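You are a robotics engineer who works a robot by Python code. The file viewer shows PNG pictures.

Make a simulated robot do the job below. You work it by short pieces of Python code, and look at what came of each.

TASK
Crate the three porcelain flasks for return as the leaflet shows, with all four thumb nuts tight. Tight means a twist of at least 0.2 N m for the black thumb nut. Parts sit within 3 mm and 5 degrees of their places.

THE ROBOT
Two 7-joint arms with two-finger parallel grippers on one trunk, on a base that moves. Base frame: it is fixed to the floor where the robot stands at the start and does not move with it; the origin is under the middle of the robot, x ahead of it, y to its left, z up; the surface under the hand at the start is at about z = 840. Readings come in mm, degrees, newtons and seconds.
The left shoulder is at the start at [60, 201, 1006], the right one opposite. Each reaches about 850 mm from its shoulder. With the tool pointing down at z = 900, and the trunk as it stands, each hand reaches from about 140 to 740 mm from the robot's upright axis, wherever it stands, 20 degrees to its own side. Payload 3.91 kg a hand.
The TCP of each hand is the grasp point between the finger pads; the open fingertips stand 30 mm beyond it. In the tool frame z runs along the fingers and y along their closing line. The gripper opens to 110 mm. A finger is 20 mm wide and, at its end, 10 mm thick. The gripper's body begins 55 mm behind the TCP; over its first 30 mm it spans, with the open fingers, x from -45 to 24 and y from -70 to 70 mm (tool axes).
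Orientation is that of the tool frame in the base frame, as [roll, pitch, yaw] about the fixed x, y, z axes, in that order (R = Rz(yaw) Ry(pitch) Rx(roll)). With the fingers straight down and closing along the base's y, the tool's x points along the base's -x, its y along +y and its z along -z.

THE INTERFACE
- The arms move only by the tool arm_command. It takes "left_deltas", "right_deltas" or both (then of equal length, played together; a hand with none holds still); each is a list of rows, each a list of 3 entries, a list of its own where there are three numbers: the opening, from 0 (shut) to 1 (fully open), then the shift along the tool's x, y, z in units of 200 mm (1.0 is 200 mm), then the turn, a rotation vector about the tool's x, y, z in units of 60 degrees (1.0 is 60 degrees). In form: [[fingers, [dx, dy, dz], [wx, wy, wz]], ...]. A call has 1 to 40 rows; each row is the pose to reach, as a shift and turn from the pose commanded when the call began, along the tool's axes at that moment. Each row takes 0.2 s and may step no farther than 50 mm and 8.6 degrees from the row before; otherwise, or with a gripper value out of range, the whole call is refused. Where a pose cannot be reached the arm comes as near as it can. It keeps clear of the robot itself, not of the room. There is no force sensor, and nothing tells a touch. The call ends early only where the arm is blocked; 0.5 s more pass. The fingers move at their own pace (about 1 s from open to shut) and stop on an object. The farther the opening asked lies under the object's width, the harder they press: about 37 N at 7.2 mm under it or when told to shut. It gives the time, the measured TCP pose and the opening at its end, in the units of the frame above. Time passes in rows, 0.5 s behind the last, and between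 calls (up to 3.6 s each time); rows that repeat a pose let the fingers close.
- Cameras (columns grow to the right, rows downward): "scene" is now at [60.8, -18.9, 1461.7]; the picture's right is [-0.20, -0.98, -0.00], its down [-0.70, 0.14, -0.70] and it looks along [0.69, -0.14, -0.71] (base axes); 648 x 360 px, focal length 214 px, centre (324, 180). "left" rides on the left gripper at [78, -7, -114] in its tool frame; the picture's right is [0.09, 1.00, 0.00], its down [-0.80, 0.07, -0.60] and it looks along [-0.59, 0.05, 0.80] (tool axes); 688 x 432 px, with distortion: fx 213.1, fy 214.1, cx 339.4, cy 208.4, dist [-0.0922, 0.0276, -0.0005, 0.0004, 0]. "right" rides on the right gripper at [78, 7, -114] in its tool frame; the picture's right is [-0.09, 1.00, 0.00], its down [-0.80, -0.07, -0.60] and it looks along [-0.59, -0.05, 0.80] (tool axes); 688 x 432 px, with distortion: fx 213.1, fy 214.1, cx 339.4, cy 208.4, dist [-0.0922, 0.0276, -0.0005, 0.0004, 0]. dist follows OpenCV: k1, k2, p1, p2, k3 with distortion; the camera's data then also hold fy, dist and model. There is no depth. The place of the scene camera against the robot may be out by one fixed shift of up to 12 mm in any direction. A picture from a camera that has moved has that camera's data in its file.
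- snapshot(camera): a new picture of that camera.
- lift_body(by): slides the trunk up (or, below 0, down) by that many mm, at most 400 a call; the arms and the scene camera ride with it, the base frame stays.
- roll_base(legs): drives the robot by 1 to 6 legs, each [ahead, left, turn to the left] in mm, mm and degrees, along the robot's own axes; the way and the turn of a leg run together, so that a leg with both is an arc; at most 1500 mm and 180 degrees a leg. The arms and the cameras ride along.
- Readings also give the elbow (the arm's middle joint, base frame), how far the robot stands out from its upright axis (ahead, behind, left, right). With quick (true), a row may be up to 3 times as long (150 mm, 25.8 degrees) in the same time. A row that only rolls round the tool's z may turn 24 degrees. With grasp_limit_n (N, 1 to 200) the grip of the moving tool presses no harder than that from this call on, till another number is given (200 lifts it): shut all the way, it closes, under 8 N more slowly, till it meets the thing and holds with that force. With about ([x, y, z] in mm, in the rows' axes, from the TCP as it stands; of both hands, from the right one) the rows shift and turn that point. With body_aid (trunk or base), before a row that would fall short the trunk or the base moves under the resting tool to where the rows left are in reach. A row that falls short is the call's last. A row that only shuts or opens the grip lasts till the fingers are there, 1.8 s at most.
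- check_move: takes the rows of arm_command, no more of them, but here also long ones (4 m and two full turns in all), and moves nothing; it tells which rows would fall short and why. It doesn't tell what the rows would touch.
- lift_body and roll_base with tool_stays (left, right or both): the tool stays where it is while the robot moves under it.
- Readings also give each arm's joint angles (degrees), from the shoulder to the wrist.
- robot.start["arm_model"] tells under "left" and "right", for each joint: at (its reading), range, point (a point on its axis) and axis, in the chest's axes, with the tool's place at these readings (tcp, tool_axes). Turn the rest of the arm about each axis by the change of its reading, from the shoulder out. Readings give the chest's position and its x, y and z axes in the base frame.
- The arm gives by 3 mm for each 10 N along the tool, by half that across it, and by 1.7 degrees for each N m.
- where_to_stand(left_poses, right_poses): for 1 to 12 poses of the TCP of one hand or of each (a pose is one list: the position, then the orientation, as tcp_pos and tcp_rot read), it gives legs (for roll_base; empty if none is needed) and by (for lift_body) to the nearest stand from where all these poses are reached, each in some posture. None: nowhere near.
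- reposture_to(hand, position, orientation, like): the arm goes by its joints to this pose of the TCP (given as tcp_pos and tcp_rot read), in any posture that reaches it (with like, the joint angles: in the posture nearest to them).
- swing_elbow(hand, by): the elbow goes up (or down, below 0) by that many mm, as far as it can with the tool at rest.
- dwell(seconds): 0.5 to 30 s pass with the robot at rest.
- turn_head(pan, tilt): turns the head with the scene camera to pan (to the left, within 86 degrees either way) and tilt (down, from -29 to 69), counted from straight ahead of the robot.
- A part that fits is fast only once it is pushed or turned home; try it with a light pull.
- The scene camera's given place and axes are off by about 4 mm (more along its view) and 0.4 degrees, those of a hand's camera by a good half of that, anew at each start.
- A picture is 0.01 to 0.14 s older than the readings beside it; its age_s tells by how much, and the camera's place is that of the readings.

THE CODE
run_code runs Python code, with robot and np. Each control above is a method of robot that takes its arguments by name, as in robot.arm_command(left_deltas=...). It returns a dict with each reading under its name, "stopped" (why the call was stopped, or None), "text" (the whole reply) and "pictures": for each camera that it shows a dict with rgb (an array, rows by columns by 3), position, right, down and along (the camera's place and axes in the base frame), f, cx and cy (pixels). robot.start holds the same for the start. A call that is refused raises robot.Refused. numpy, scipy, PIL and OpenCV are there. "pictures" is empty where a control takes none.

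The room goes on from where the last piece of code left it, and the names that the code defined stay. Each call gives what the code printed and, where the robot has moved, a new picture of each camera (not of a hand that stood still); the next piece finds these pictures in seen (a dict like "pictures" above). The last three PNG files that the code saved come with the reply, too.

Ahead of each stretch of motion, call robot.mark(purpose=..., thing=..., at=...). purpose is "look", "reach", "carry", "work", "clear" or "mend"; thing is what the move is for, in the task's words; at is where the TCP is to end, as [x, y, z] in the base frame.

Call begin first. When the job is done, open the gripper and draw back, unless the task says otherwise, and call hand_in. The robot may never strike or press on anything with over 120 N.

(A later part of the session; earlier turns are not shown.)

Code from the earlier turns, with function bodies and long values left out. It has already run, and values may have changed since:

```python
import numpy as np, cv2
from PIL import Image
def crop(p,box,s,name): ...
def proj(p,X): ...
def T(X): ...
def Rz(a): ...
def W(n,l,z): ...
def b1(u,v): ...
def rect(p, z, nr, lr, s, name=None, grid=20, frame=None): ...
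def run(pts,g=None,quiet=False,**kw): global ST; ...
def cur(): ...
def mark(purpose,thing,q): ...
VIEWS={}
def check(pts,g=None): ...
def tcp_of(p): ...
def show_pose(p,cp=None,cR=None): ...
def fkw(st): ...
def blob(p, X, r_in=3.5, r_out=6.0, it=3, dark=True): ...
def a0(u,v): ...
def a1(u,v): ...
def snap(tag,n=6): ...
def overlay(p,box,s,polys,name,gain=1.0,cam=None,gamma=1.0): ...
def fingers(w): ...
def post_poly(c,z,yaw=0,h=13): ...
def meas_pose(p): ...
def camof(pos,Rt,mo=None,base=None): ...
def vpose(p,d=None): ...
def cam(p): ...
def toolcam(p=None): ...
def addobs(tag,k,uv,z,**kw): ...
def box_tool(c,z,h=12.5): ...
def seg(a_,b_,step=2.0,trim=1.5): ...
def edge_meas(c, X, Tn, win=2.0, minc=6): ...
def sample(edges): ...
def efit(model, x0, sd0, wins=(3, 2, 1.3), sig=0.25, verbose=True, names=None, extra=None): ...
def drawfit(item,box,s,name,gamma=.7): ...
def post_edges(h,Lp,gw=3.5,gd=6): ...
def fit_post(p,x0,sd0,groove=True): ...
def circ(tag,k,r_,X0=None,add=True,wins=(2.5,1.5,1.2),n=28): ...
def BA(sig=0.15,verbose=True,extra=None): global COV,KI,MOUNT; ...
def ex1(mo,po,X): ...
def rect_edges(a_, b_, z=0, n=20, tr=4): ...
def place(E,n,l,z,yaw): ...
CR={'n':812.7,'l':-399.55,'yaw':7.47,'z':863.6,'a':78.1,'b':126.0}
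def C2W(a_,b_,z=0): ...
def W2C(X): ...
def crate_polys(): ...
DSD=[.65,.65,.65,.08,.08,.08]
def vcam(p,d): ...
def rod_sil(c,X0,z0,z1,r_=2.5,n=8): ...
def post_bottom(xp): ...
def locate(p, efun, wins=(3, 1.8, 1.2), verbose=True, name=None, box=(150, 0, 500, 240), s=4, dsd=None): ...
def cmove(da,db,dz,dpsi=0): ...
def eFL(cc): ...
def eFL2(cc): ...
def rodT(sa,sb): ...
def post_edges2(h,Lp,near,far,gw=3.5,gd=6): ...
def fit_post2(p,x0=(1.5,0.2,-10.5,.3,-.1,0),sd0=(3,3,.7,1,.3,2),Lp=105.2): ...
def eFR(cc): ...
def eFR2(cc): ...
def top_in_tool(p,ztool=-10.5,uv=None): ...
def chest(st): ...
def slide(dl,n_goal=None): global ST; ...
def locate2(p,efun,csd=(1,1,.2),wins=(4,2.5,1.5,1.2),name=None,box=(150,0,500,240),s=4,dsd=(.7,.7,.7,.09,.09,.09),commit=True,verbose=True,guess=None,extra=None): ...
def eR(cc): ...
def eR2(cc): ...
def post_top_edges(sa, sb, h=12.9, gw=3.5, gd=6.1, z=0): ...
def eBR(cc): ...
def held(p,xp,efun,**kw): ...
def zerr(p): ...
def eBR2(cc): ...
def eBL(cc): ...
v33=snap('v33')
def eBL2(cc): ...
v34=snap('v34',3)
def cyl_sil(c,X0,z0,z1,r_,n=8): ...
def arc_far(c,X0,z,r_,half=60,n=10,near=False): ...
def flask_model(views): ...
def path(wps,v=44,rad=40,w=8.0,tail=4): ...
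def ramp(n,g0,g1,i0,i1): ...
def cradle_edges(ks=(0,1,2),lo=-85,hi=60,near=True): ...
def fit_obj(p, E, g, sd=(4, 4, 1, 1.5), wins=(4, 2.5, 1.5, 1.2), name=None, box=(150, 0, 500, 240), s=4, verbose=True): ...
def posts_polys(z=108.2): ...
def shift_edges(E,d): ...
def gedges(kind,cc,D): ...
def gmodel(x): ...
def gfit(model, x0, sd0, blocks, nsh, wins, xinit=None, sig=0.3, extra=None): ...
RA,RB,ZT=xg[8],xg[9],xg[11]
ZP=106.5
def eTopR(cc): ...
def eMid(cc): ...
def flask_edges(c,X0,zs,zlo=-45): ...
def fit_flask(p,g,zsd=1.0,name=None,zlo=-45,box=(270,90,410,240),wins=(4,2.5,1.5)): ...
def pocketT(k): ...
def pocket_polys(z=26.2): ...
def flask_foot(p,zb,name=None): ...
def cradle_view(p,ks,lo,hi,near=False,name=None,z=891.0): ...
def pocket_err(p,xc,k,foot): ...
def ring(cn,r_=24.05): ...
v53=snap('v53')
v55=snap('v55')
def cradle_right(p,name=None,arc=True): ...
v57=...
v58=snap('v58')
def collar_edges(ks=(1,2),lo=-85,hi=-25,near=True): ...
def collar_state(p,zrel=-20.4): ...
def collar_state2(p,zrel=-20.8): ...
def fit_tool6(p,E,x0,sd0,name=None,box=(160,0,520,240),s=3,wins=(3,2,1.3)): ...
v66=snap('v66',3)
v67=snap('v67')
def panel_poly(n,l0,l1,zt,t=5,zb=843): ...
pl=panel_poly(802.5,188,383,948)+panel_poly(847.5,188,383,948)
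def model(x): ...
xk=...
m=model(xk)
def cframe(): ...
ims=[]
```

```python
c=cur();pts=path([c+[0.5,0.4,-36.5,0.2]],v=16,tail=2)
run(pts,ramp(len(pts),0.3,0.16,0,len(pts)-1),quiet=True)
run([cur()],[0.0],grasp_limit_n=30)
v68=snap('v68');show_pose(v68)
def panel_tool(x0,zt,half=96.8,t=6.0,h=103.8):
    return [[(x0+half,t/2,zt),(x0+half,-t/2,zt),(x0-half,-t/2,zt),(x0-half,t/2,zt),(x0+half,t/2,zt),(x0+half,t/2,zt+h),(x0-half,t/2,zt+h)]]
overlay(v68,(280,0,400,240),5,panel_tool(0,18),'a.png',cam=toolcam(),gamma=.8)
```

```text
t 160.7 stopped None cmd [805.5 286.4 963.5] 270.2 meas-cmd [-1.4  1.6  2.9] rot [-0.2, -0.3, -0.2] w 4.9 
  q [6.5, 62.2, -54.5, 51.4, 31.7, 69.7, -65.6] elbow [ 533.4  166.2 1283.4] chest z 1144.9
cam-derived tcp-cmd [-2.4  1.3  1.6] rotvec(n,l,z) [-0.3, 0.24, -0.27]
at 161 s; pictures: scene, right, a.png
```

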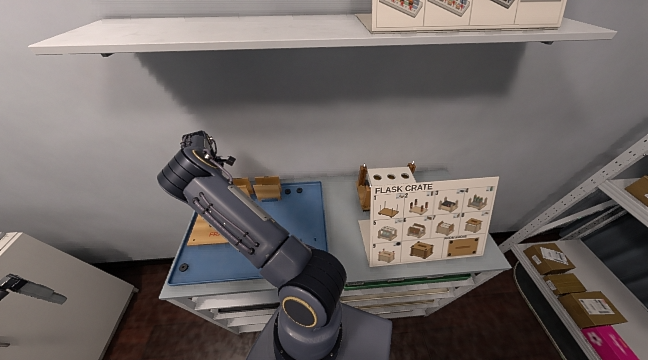

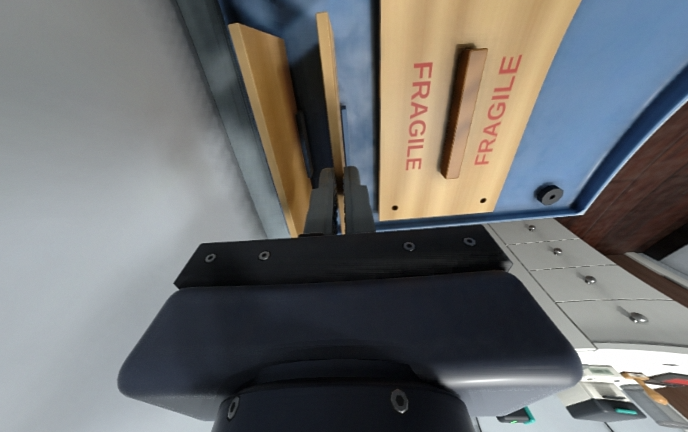

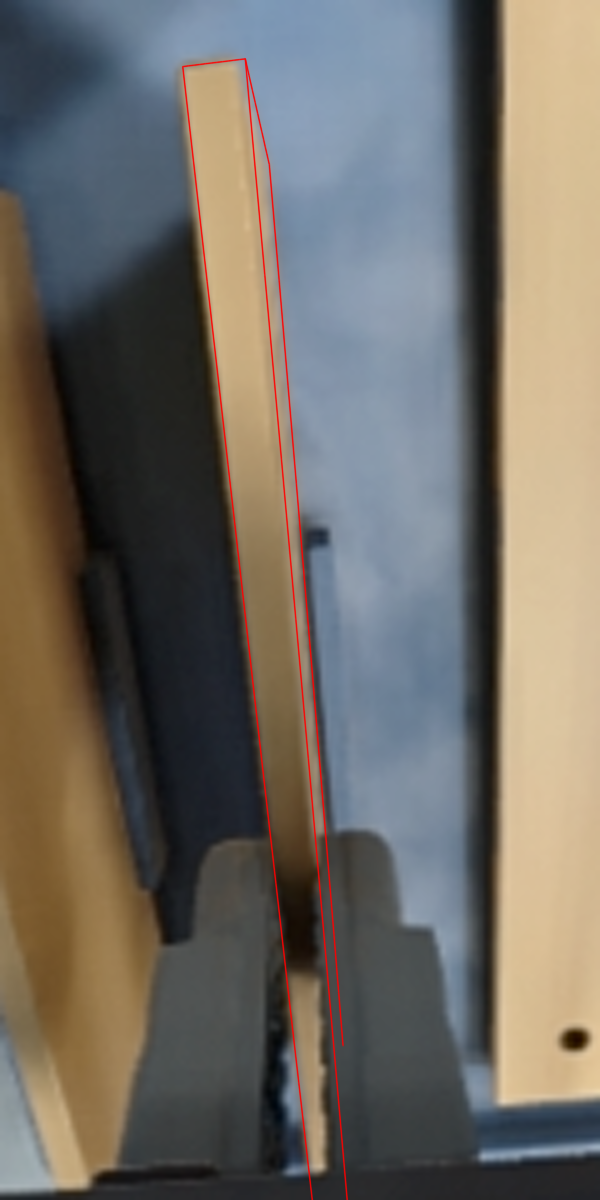

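```python
c=cur();mark('carry','long wall panel',(848.5,-406,1000))
run(path([(c[0],c[1],1110,c[3]),(795,60,1122,270),(795,-255,1122,269.9)],rad=[55,40]))
v69=snap('v69');show_pose(v69)
overlay(cam(v69),(200,0,480,200),5,crate_polys()[:1]+posts_polys(ZP),'a.png',gamma=.9)
```

```text
t 164.8 stopped None cmd [ 795. -255. 1122.] 269.9 meas-cmd [-4.1  0.6  3.1] rot [-0.2, 0.0, 0.1] w 4.9 
  q [44.8, 22.7, -64.7, 74.4, 25.9, 75.9, -128.9] elbow [ 557.3  -65.5 1407. ] chest z 1145.3
cam-derived tcp-cmd [-2.8  1.3  1.5] rotvec(n,l,z) [-0.02, 0.2, 0.11]
at 165 s; pictures: scene, right, a.png
```

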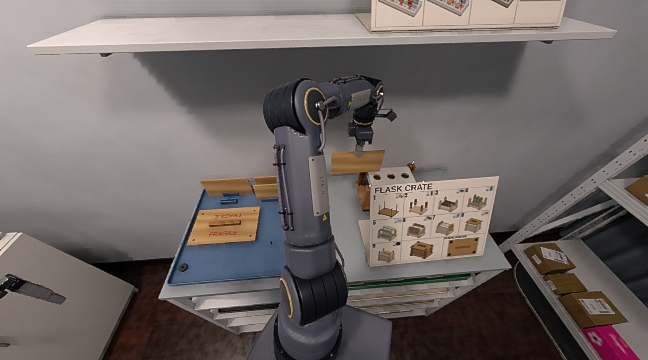

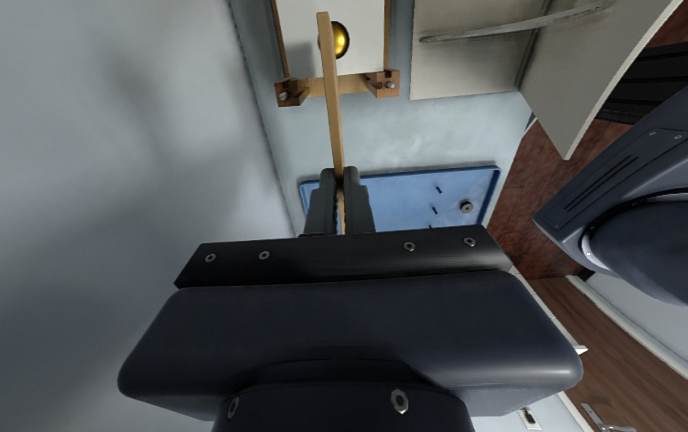

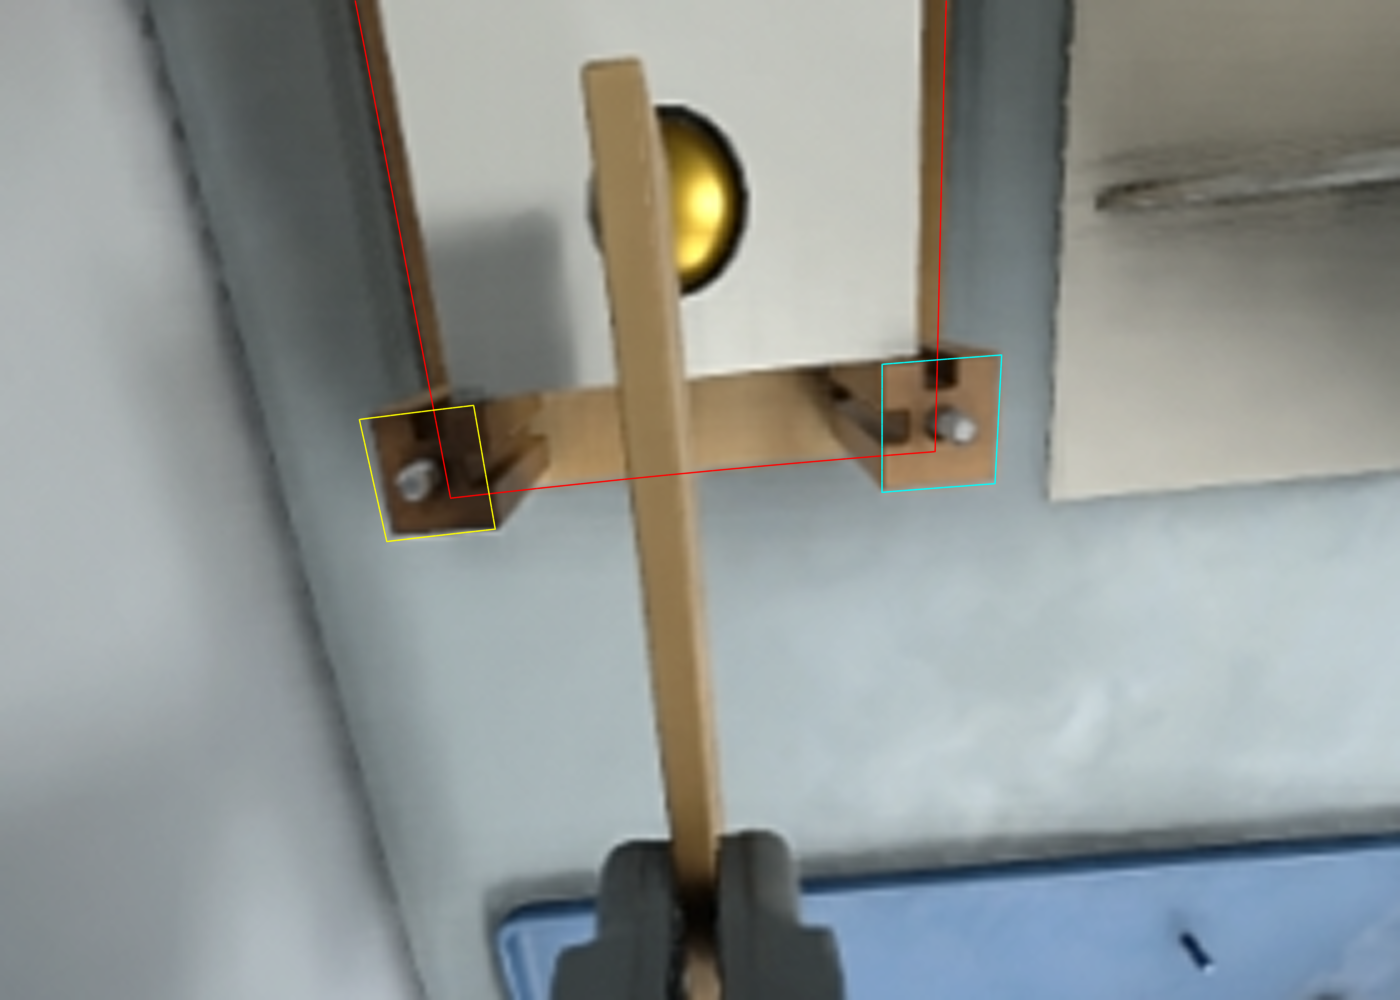

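```python
v69=snap('v69',12)
def gam(im,g=.6): return (np.clip(im/255.,0,1)**g*255).astype(np.uint8)
im=rect(cam(v69),CR['z']+ZP,(-85,85),(60,135),7,grid=10,frame=cframe())
Image.fromarray(gam(np.ascontiguousarray(np.rot90(im)))).save('a.png')
overlay(v69,(265,65,325,120),16,[],'b.png',gamma=.55)
overlay(v66,(150,0,550,240),3,[],'c.png',gamma=.8)
```

```text
at 165 s; pictures: a.png, b.png, c.png
```

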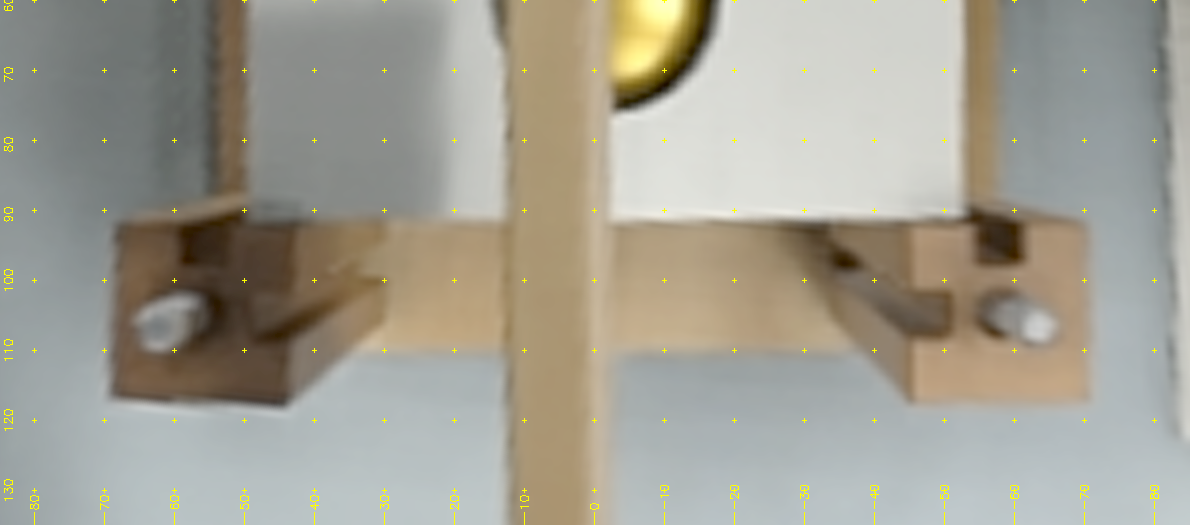

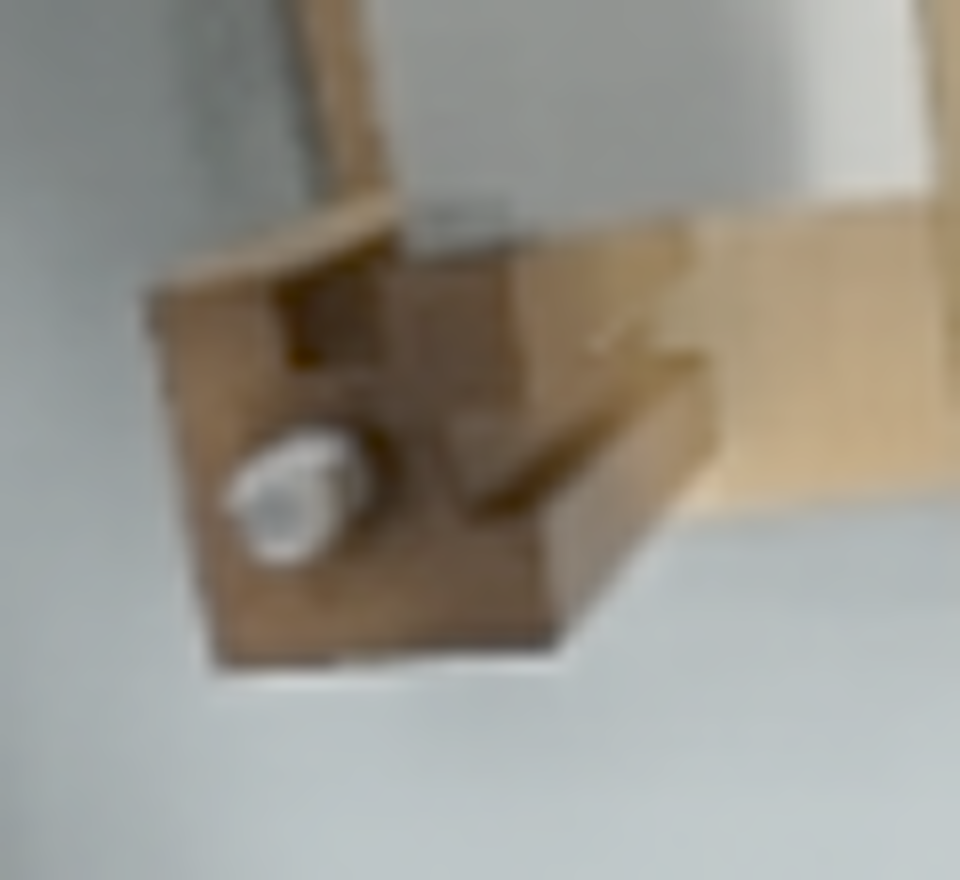

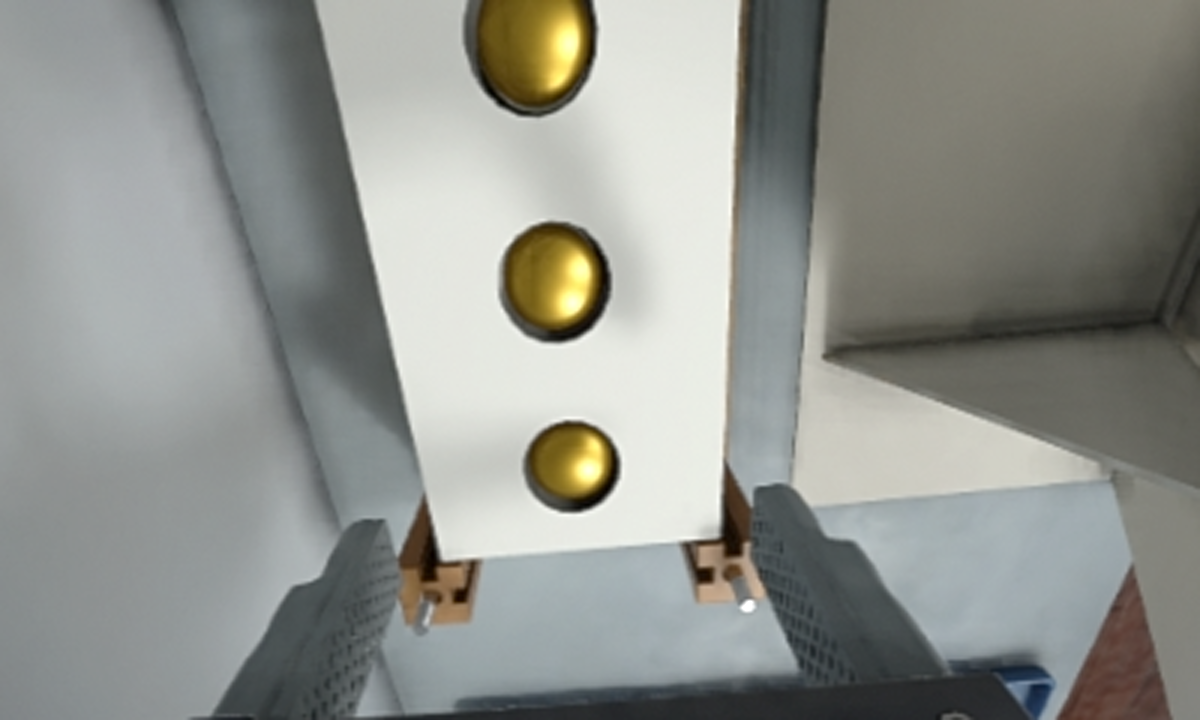

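```python
v69=VIEWS['v69'] if 'v69' in VIEWS else v69
from PIL import Image
Image.fromarray(v69['rgb'].astype(np.uint8)).resize((1376,864),Image.BICUBIC).save('a.png')
print(list(VIEWS)[-5:], v69.keys())
rect(cam(v69),CR['z']+ZP,(-90,90),(-140,140),5,'b.png',frame=cframe())
```

```text
['v65', 'v66', 'v67', 'v68', 'v69'] dict_keys(['position', 'right', 'down', 'along', 'f', 'cx', 'cy', 'fy', 'dist', 'model', 'age_s', 'rgb', 'f32', 'cp', 'cR', 'st', 'tag', 'mp'])
at 165 s; pictures: a.png, b.png
```

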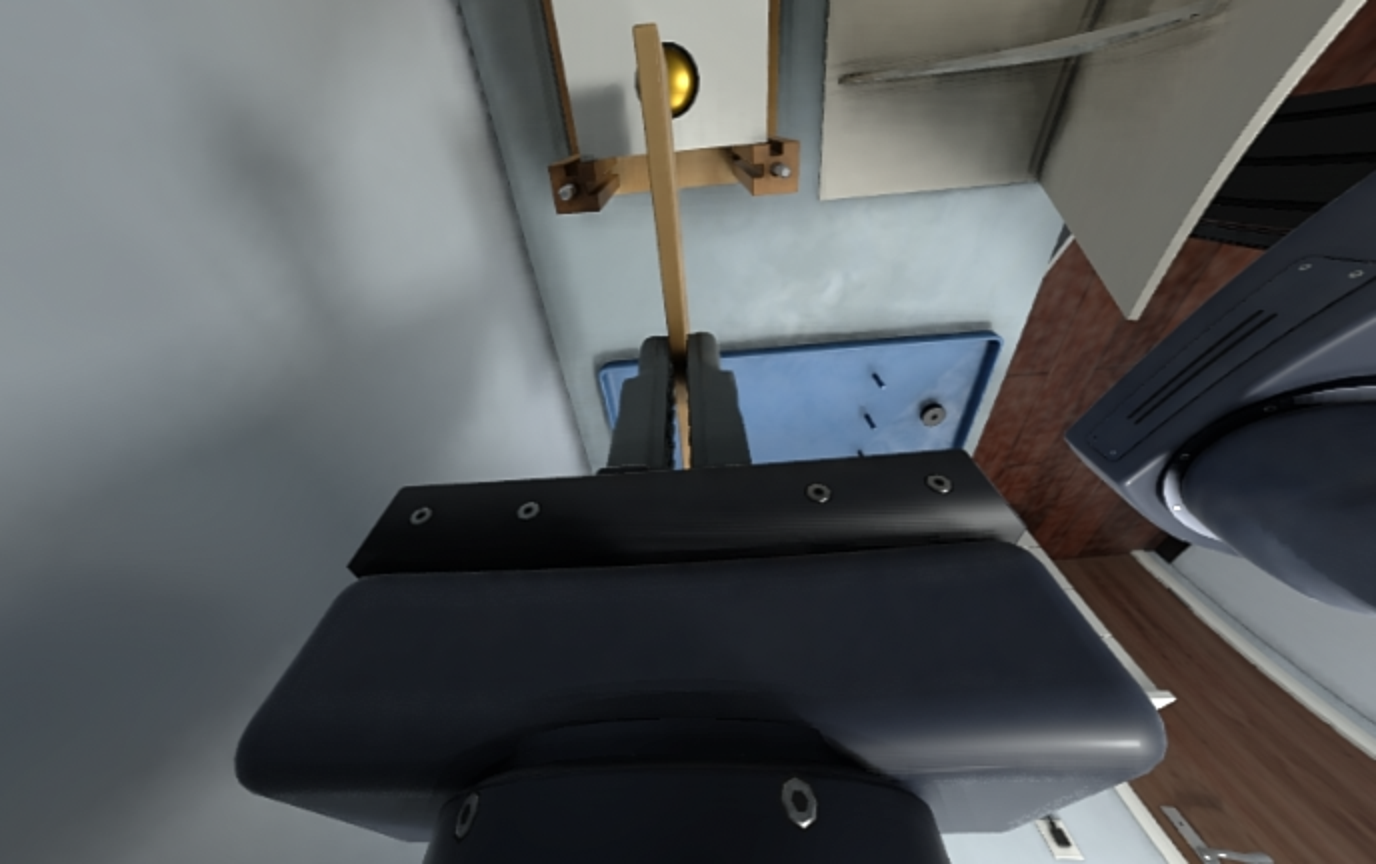

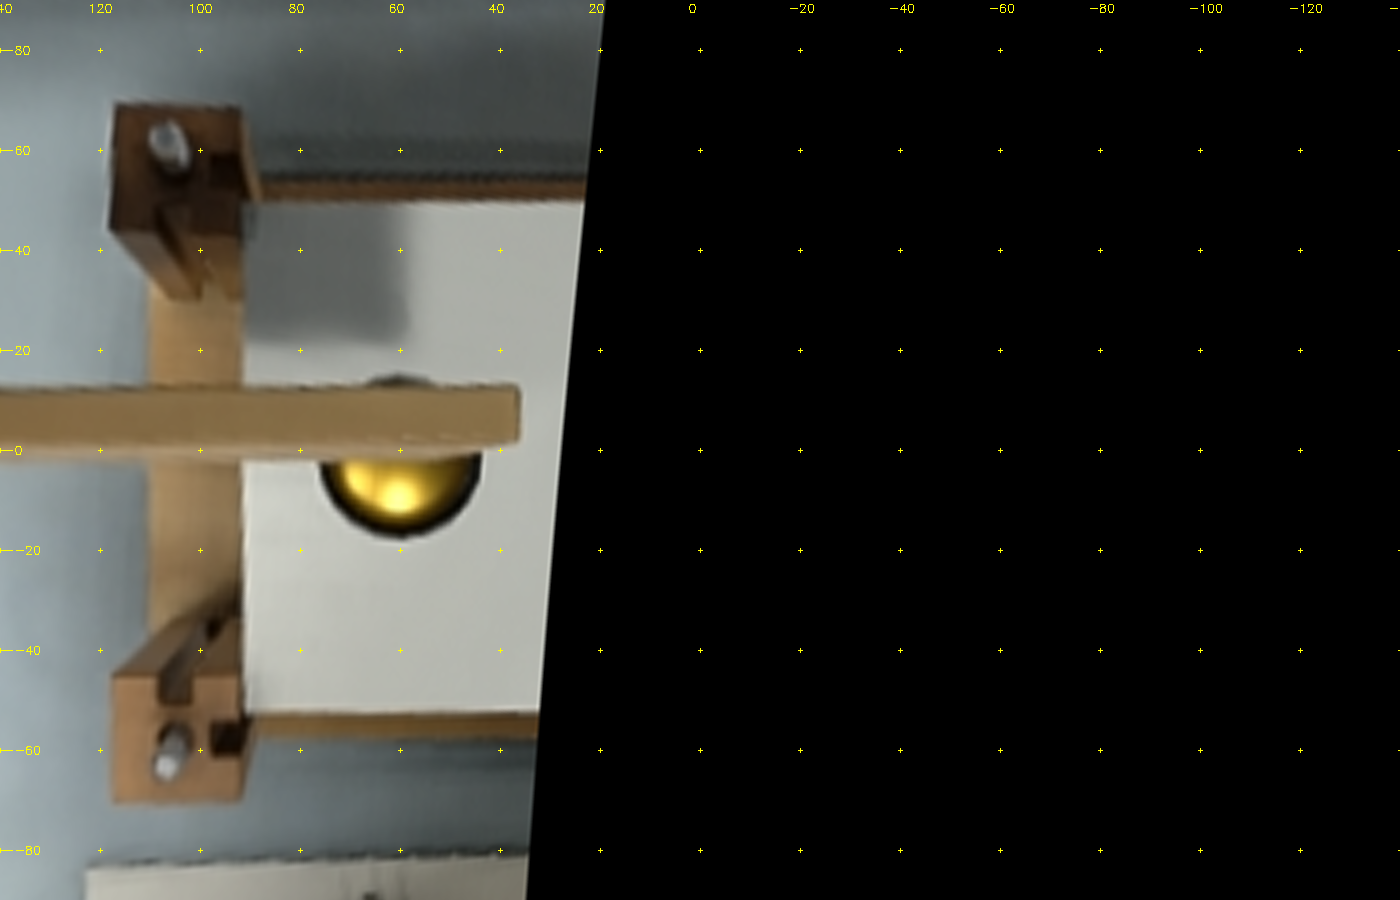

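```python
c=cam(v69)
i1=gam(rect(c,CR['z']+ZP,(35,80),(80,130),14,None,grid=10,frame=cframe()),.5)
i2=gam(rect(c,CR['z']+ZP,(-80,-35),(80,130),14,None,grid=10,frame=cframe()),.7)
Image.fromarray(np.hstack([i1,i2])).save('a.png')
def fit_post(p,sa,sb,E=None,g=None,name=None,wins=(2.5,1.5,1.0),box=(250,50,420,120),s=8,z=None):
    c=cam(p);E=E or post_top_edges(sa,sb);X0,T0,ID=sample(E);z=ZP if z is None else z
    def model(x):
        M=Rz(CR['yaw']-13+x[2]);return [(c,X0@M.T+C2W(x[0],x[1],z),T0@M.T,ID)]
    x=efit(model,g if g is not None else [sa*RA,sb*RB,0],[2,2,4],wins=wins,names='a b yaw'.split())
    im=drawfit(model(x)[0],box,s,name,gamma=.55)
    return x,im
xb,im1=fit_post(v69,1,1,g=[56.5,104.5,-2]);xf,im2=fit_post(v69,-1,1,g=[-57.5,104.7,0])
Image.fromarray(np.vstack([im1,im2])).save('b.png')
```

```text
fit {'a': ((56.05), (0.08)), 'b': ((104.76), (0.09)), 'yaw': ((-1.64), (0.48))}
  res 0:-0.07(10) 1:0.09(10) 2:-0.19(4) 3:0.58(3) 4:-0.10(4) 5:0.06(4)
fit {'a': ((-58.14), (0.11)), 'b': ((104.75), (0.11)), 'yaw': ((0.18), (0.62))}
  res 0:-0.24(10) 1:0.22(10) 2:-0.23(4) 3:0.62(3) 4:0.30(4) 5:-0.95(3)
at 165 s; pictures: a.png, b.png
```

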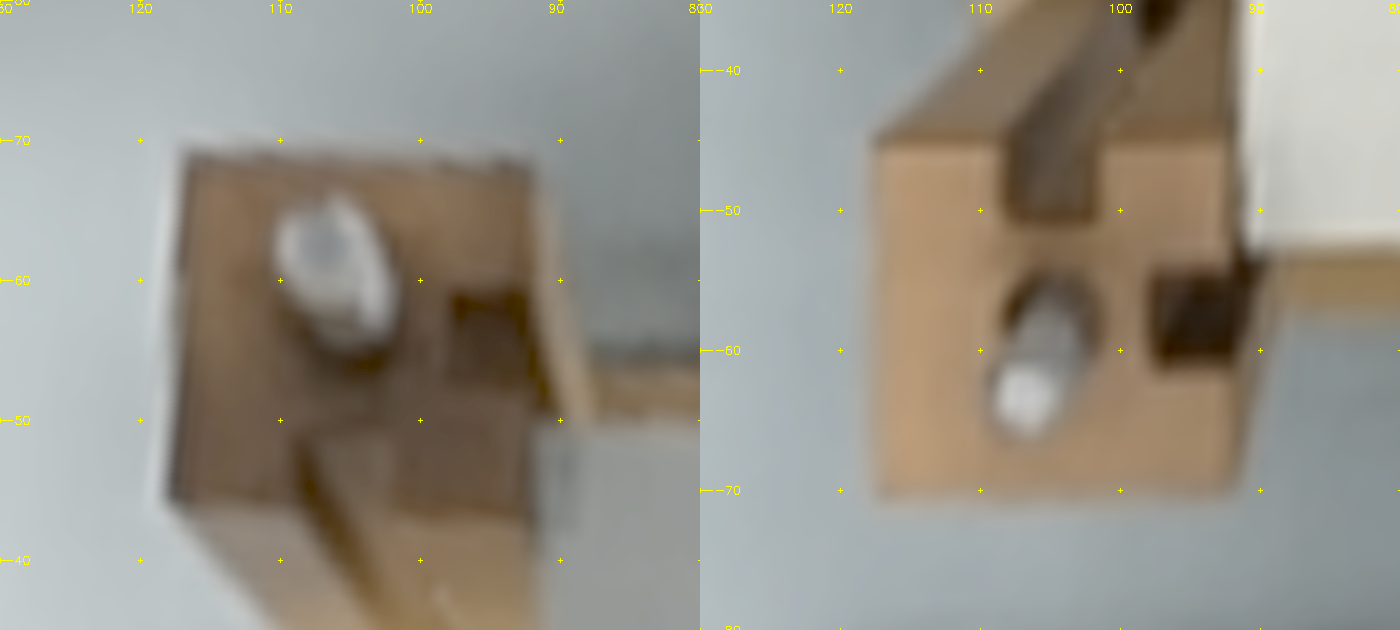

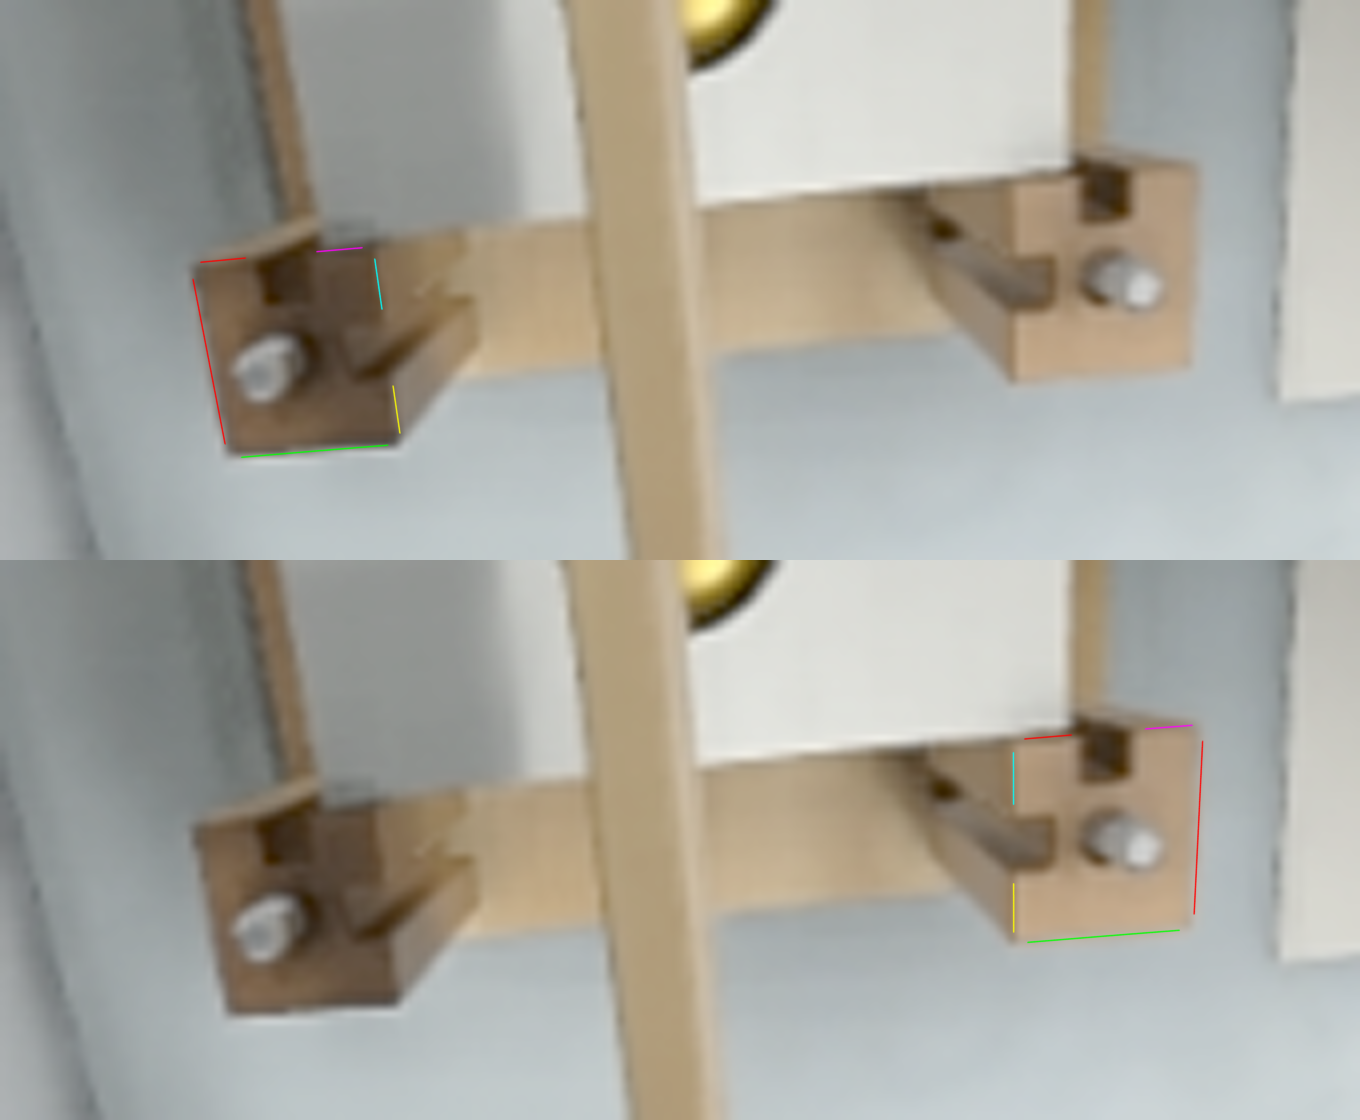

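```python
c=cam(v69)
i1=gam(rect(c,CR['z']+ZT,(45,70),(92,118),24,None,grid=5,frame=cframe()),.8)
i2=gam(rect(c,CR['z']+ZT,(-70,-45),(92,118),24,None,grid=5,frame=cframe()),.9)
Image.fromarray(np.hstack([i1,i2])).save('a.png')
# profile along a through the long-wall groove and through the post
def prof_a(p,z,b0,b1,a0,a1,s=10):
    c=cam(p);aa=np.arange(a0,a1,1/s);bb=np.linspace(b0,b1,9)
    X=np.array([[C2W(a,b,z) for a in aa] for b in bb]);uv=proj(c,X.reshape(-1,3)).reshape(len(bb),len(aa),2).astype(np.float32)
    return aa,cv2.remap(p['f32'],uv[...,0],uv[...,1],cv2.INTER_CUBIC).mean(0)
def edges1d(aa,pr,k=6,s=10):
    g=np.linalg.norm(pr[s:]-pr[:-s],axis=1);x=(aa[s:]+aa[:-s])/2
    from scipy.signal import find_peaks
    i,_=find_peaks(g,prominence=2);i=i[np.argsort(-g[i])[:k]];i=np.sort(i)
    return [(round(float(x[j]),2),int(g[j])) for j in i]
for b0,b1 in[(93.5,96.5),(98.5,100),(111,115)]:
    print(b0,'BL',edges1d(*prof_a(v69,ZP,b0,b1,38,75)),'\n    FL',edges1d(*prof_a(v69,ZP,b0,b1,-76,-38)))
show_pose(v69)
```

```text
93.5 BL [(42.7, 30), (52.0, 13), (59.5, 27), (68.7, 53)] 
    FL [(-70.7, 31), (-61.5, 73), (-54.1, 61), (-50.0, 4), (-45.4, 43), (-43.0, 6)]
98.5 BL [(42.6, 29), (52.5, 2), (56.2, 5), (60.5, 8), (63.9, 9), (68.8, 47)] 
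    FL [(-70.6, 26), (-64.5, 5), (-59.7, 12), (-50.8, 8), (-45.5, 46), (-42.2, 8)]
111 BL [(43.6, 37), (45.6, 4), (55.4, 2), (61.2, 6), (69.3, 83)] 
    FL [(-70.7, 31), (-55.1, 3), (-47.1, 8), (-45.6, 61), (-44.0, 16), (-41.6, 19)]
cam-derived tcp-cmd [-2.8  1.3  1.5] rotvec(n,l,z) [-0.02, 0.2, 0.11]
at 165 s; pictures: a.png
```

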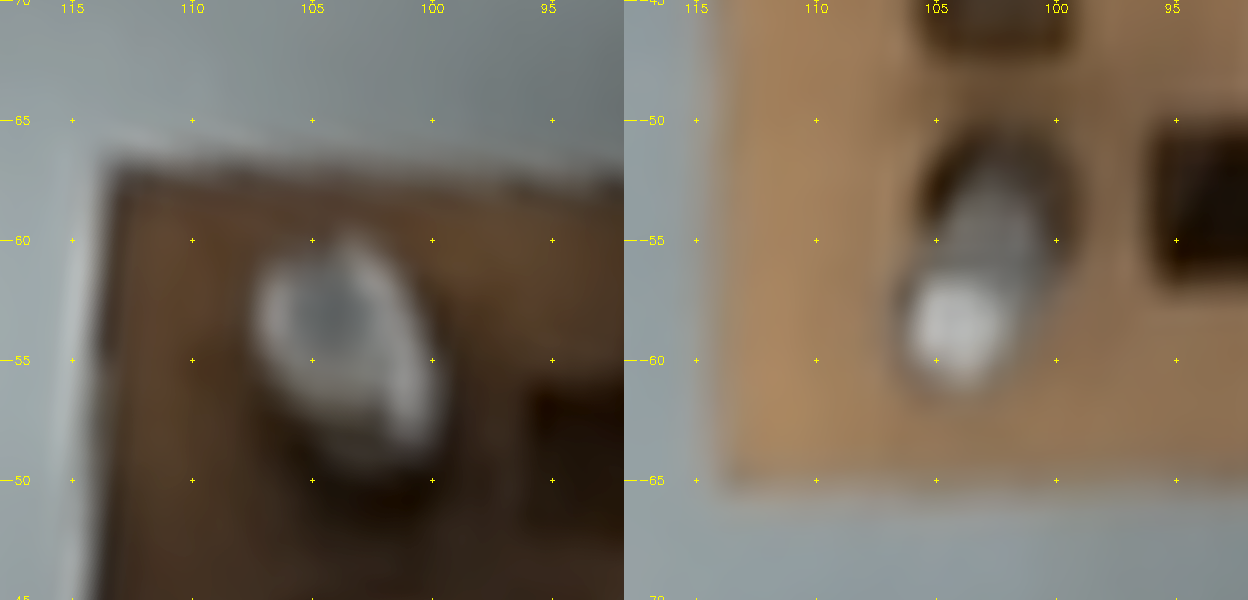

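```python
mark('carry','long wall panel',(850.5,-407.3,1100))
pts=path([(850.8,-407.3,1120,269.7),(850.8,-407.3,1101,269.7)],rad=8,tail=4)
print(len(pts),check(pts)[:300])
run(pts)
v70=snap('v70',12);show_pose(v70)
overlay(v70,(200,0,480,180),5,posts_polys(ZP),'a.png',cam=cam(v70),gamma=.7)
```

```text
8 every row is in reach
t 167.1 stopped None cmd [ 850.8 -407.3 1101. ] 269.7 meas-cmd [-2.1 -0.1  2.3] rot [0.0, 0.0, -0.2] w 4.9 
  q [88.6, 44.8, -50.5, 30.8, 44.1, 93.7, -134.3] elbow [ 627.5 -188.3 1291.5] chest z 1144.8
cam-derived tcp-cmd [0.1 0.6 1.5] rotvec(n,l,z) [-0.11, 0.0, -0.32]
at 167 s; pictures: scene, right, a.png
```

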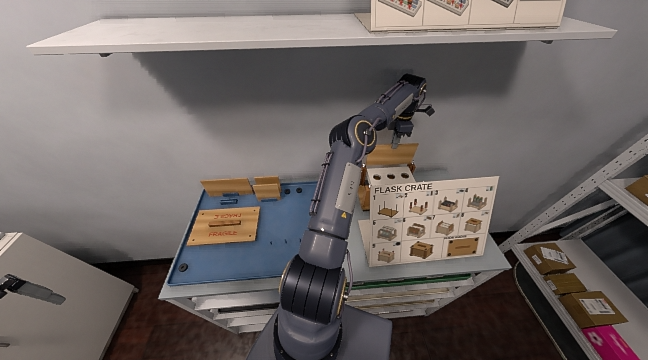

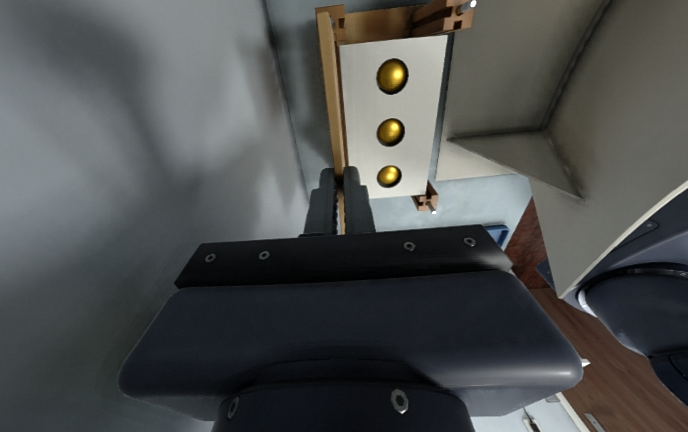

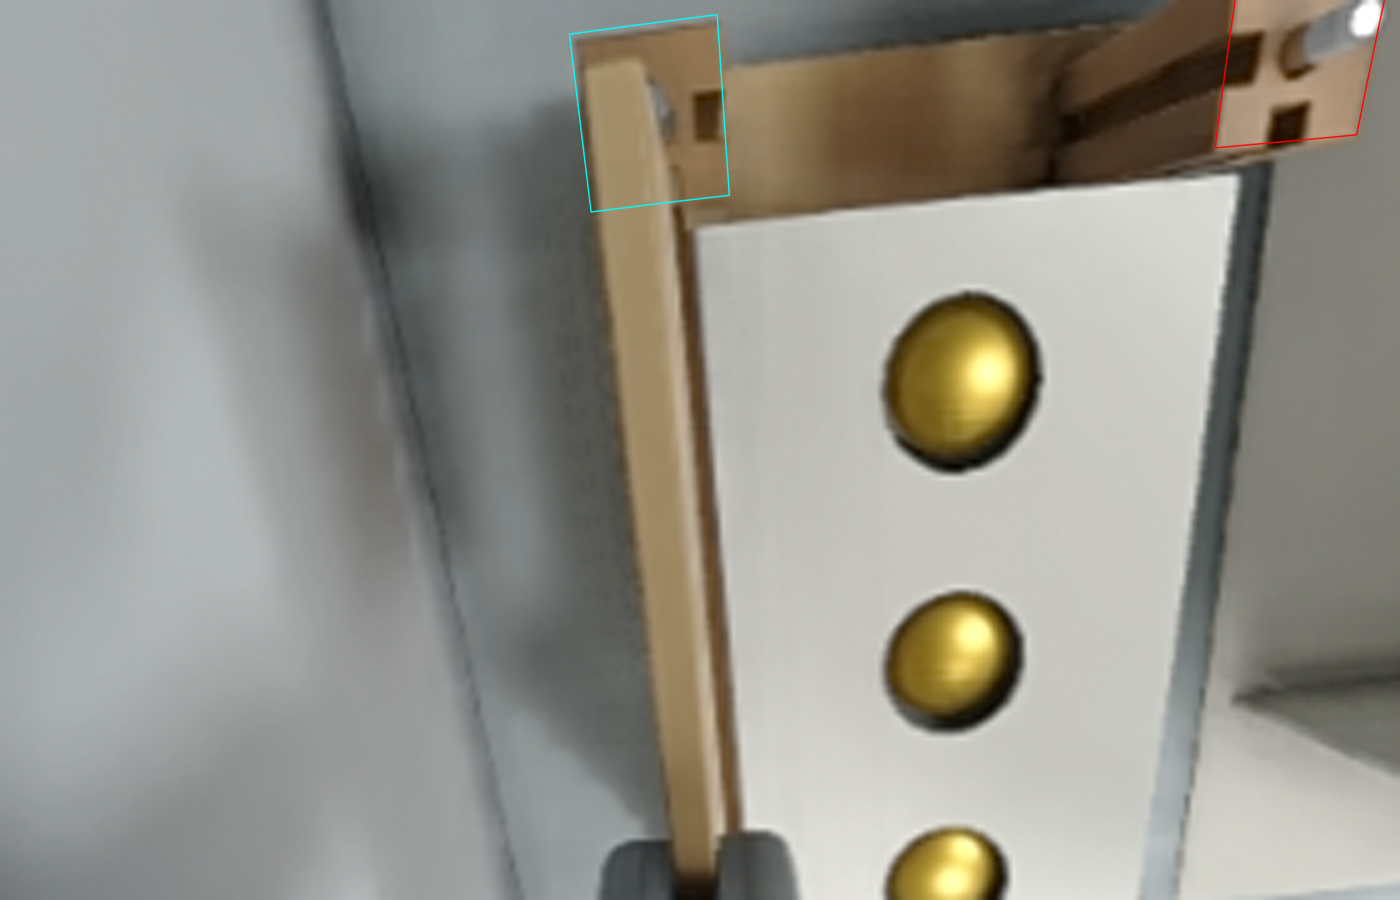

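```python
c=cam(v70)
ims=[gam(rect(c,CR['z']+ZP,(sa*58-22,sa*58+22),(sb*105-22,sb*105+22),11,None,grid=10,frame=cframe()),.7) for sa,sb in[(1,-1),(-1,-1),(-1,1)]]
Image.fromarray(np.hstack(ims)).save('a.png')
i1=overlay(v70,(305,0,365,60),12,[],None,gamma=.7)
i2=overlay(v70,(305,0,365,60),12,panel_tool(0,18),None,cam=toolcam(v70),gamma=.7)
Image.fromarray(np.hstack([i1,i2])).save('b.png')
i1=overlay(v69,(305,0,365,60),12,[],None,gamma=.7)
i2=overlay(v69,(305,0,365,60),12,panel_tool(0,18),None,cam=toolcam(v70),gamma=.7)
Image.fromarray(np.hstack([i1,i2])).save('c.png')
```

```text
at 167 s; pictures: a.png, b.png, c.png
```

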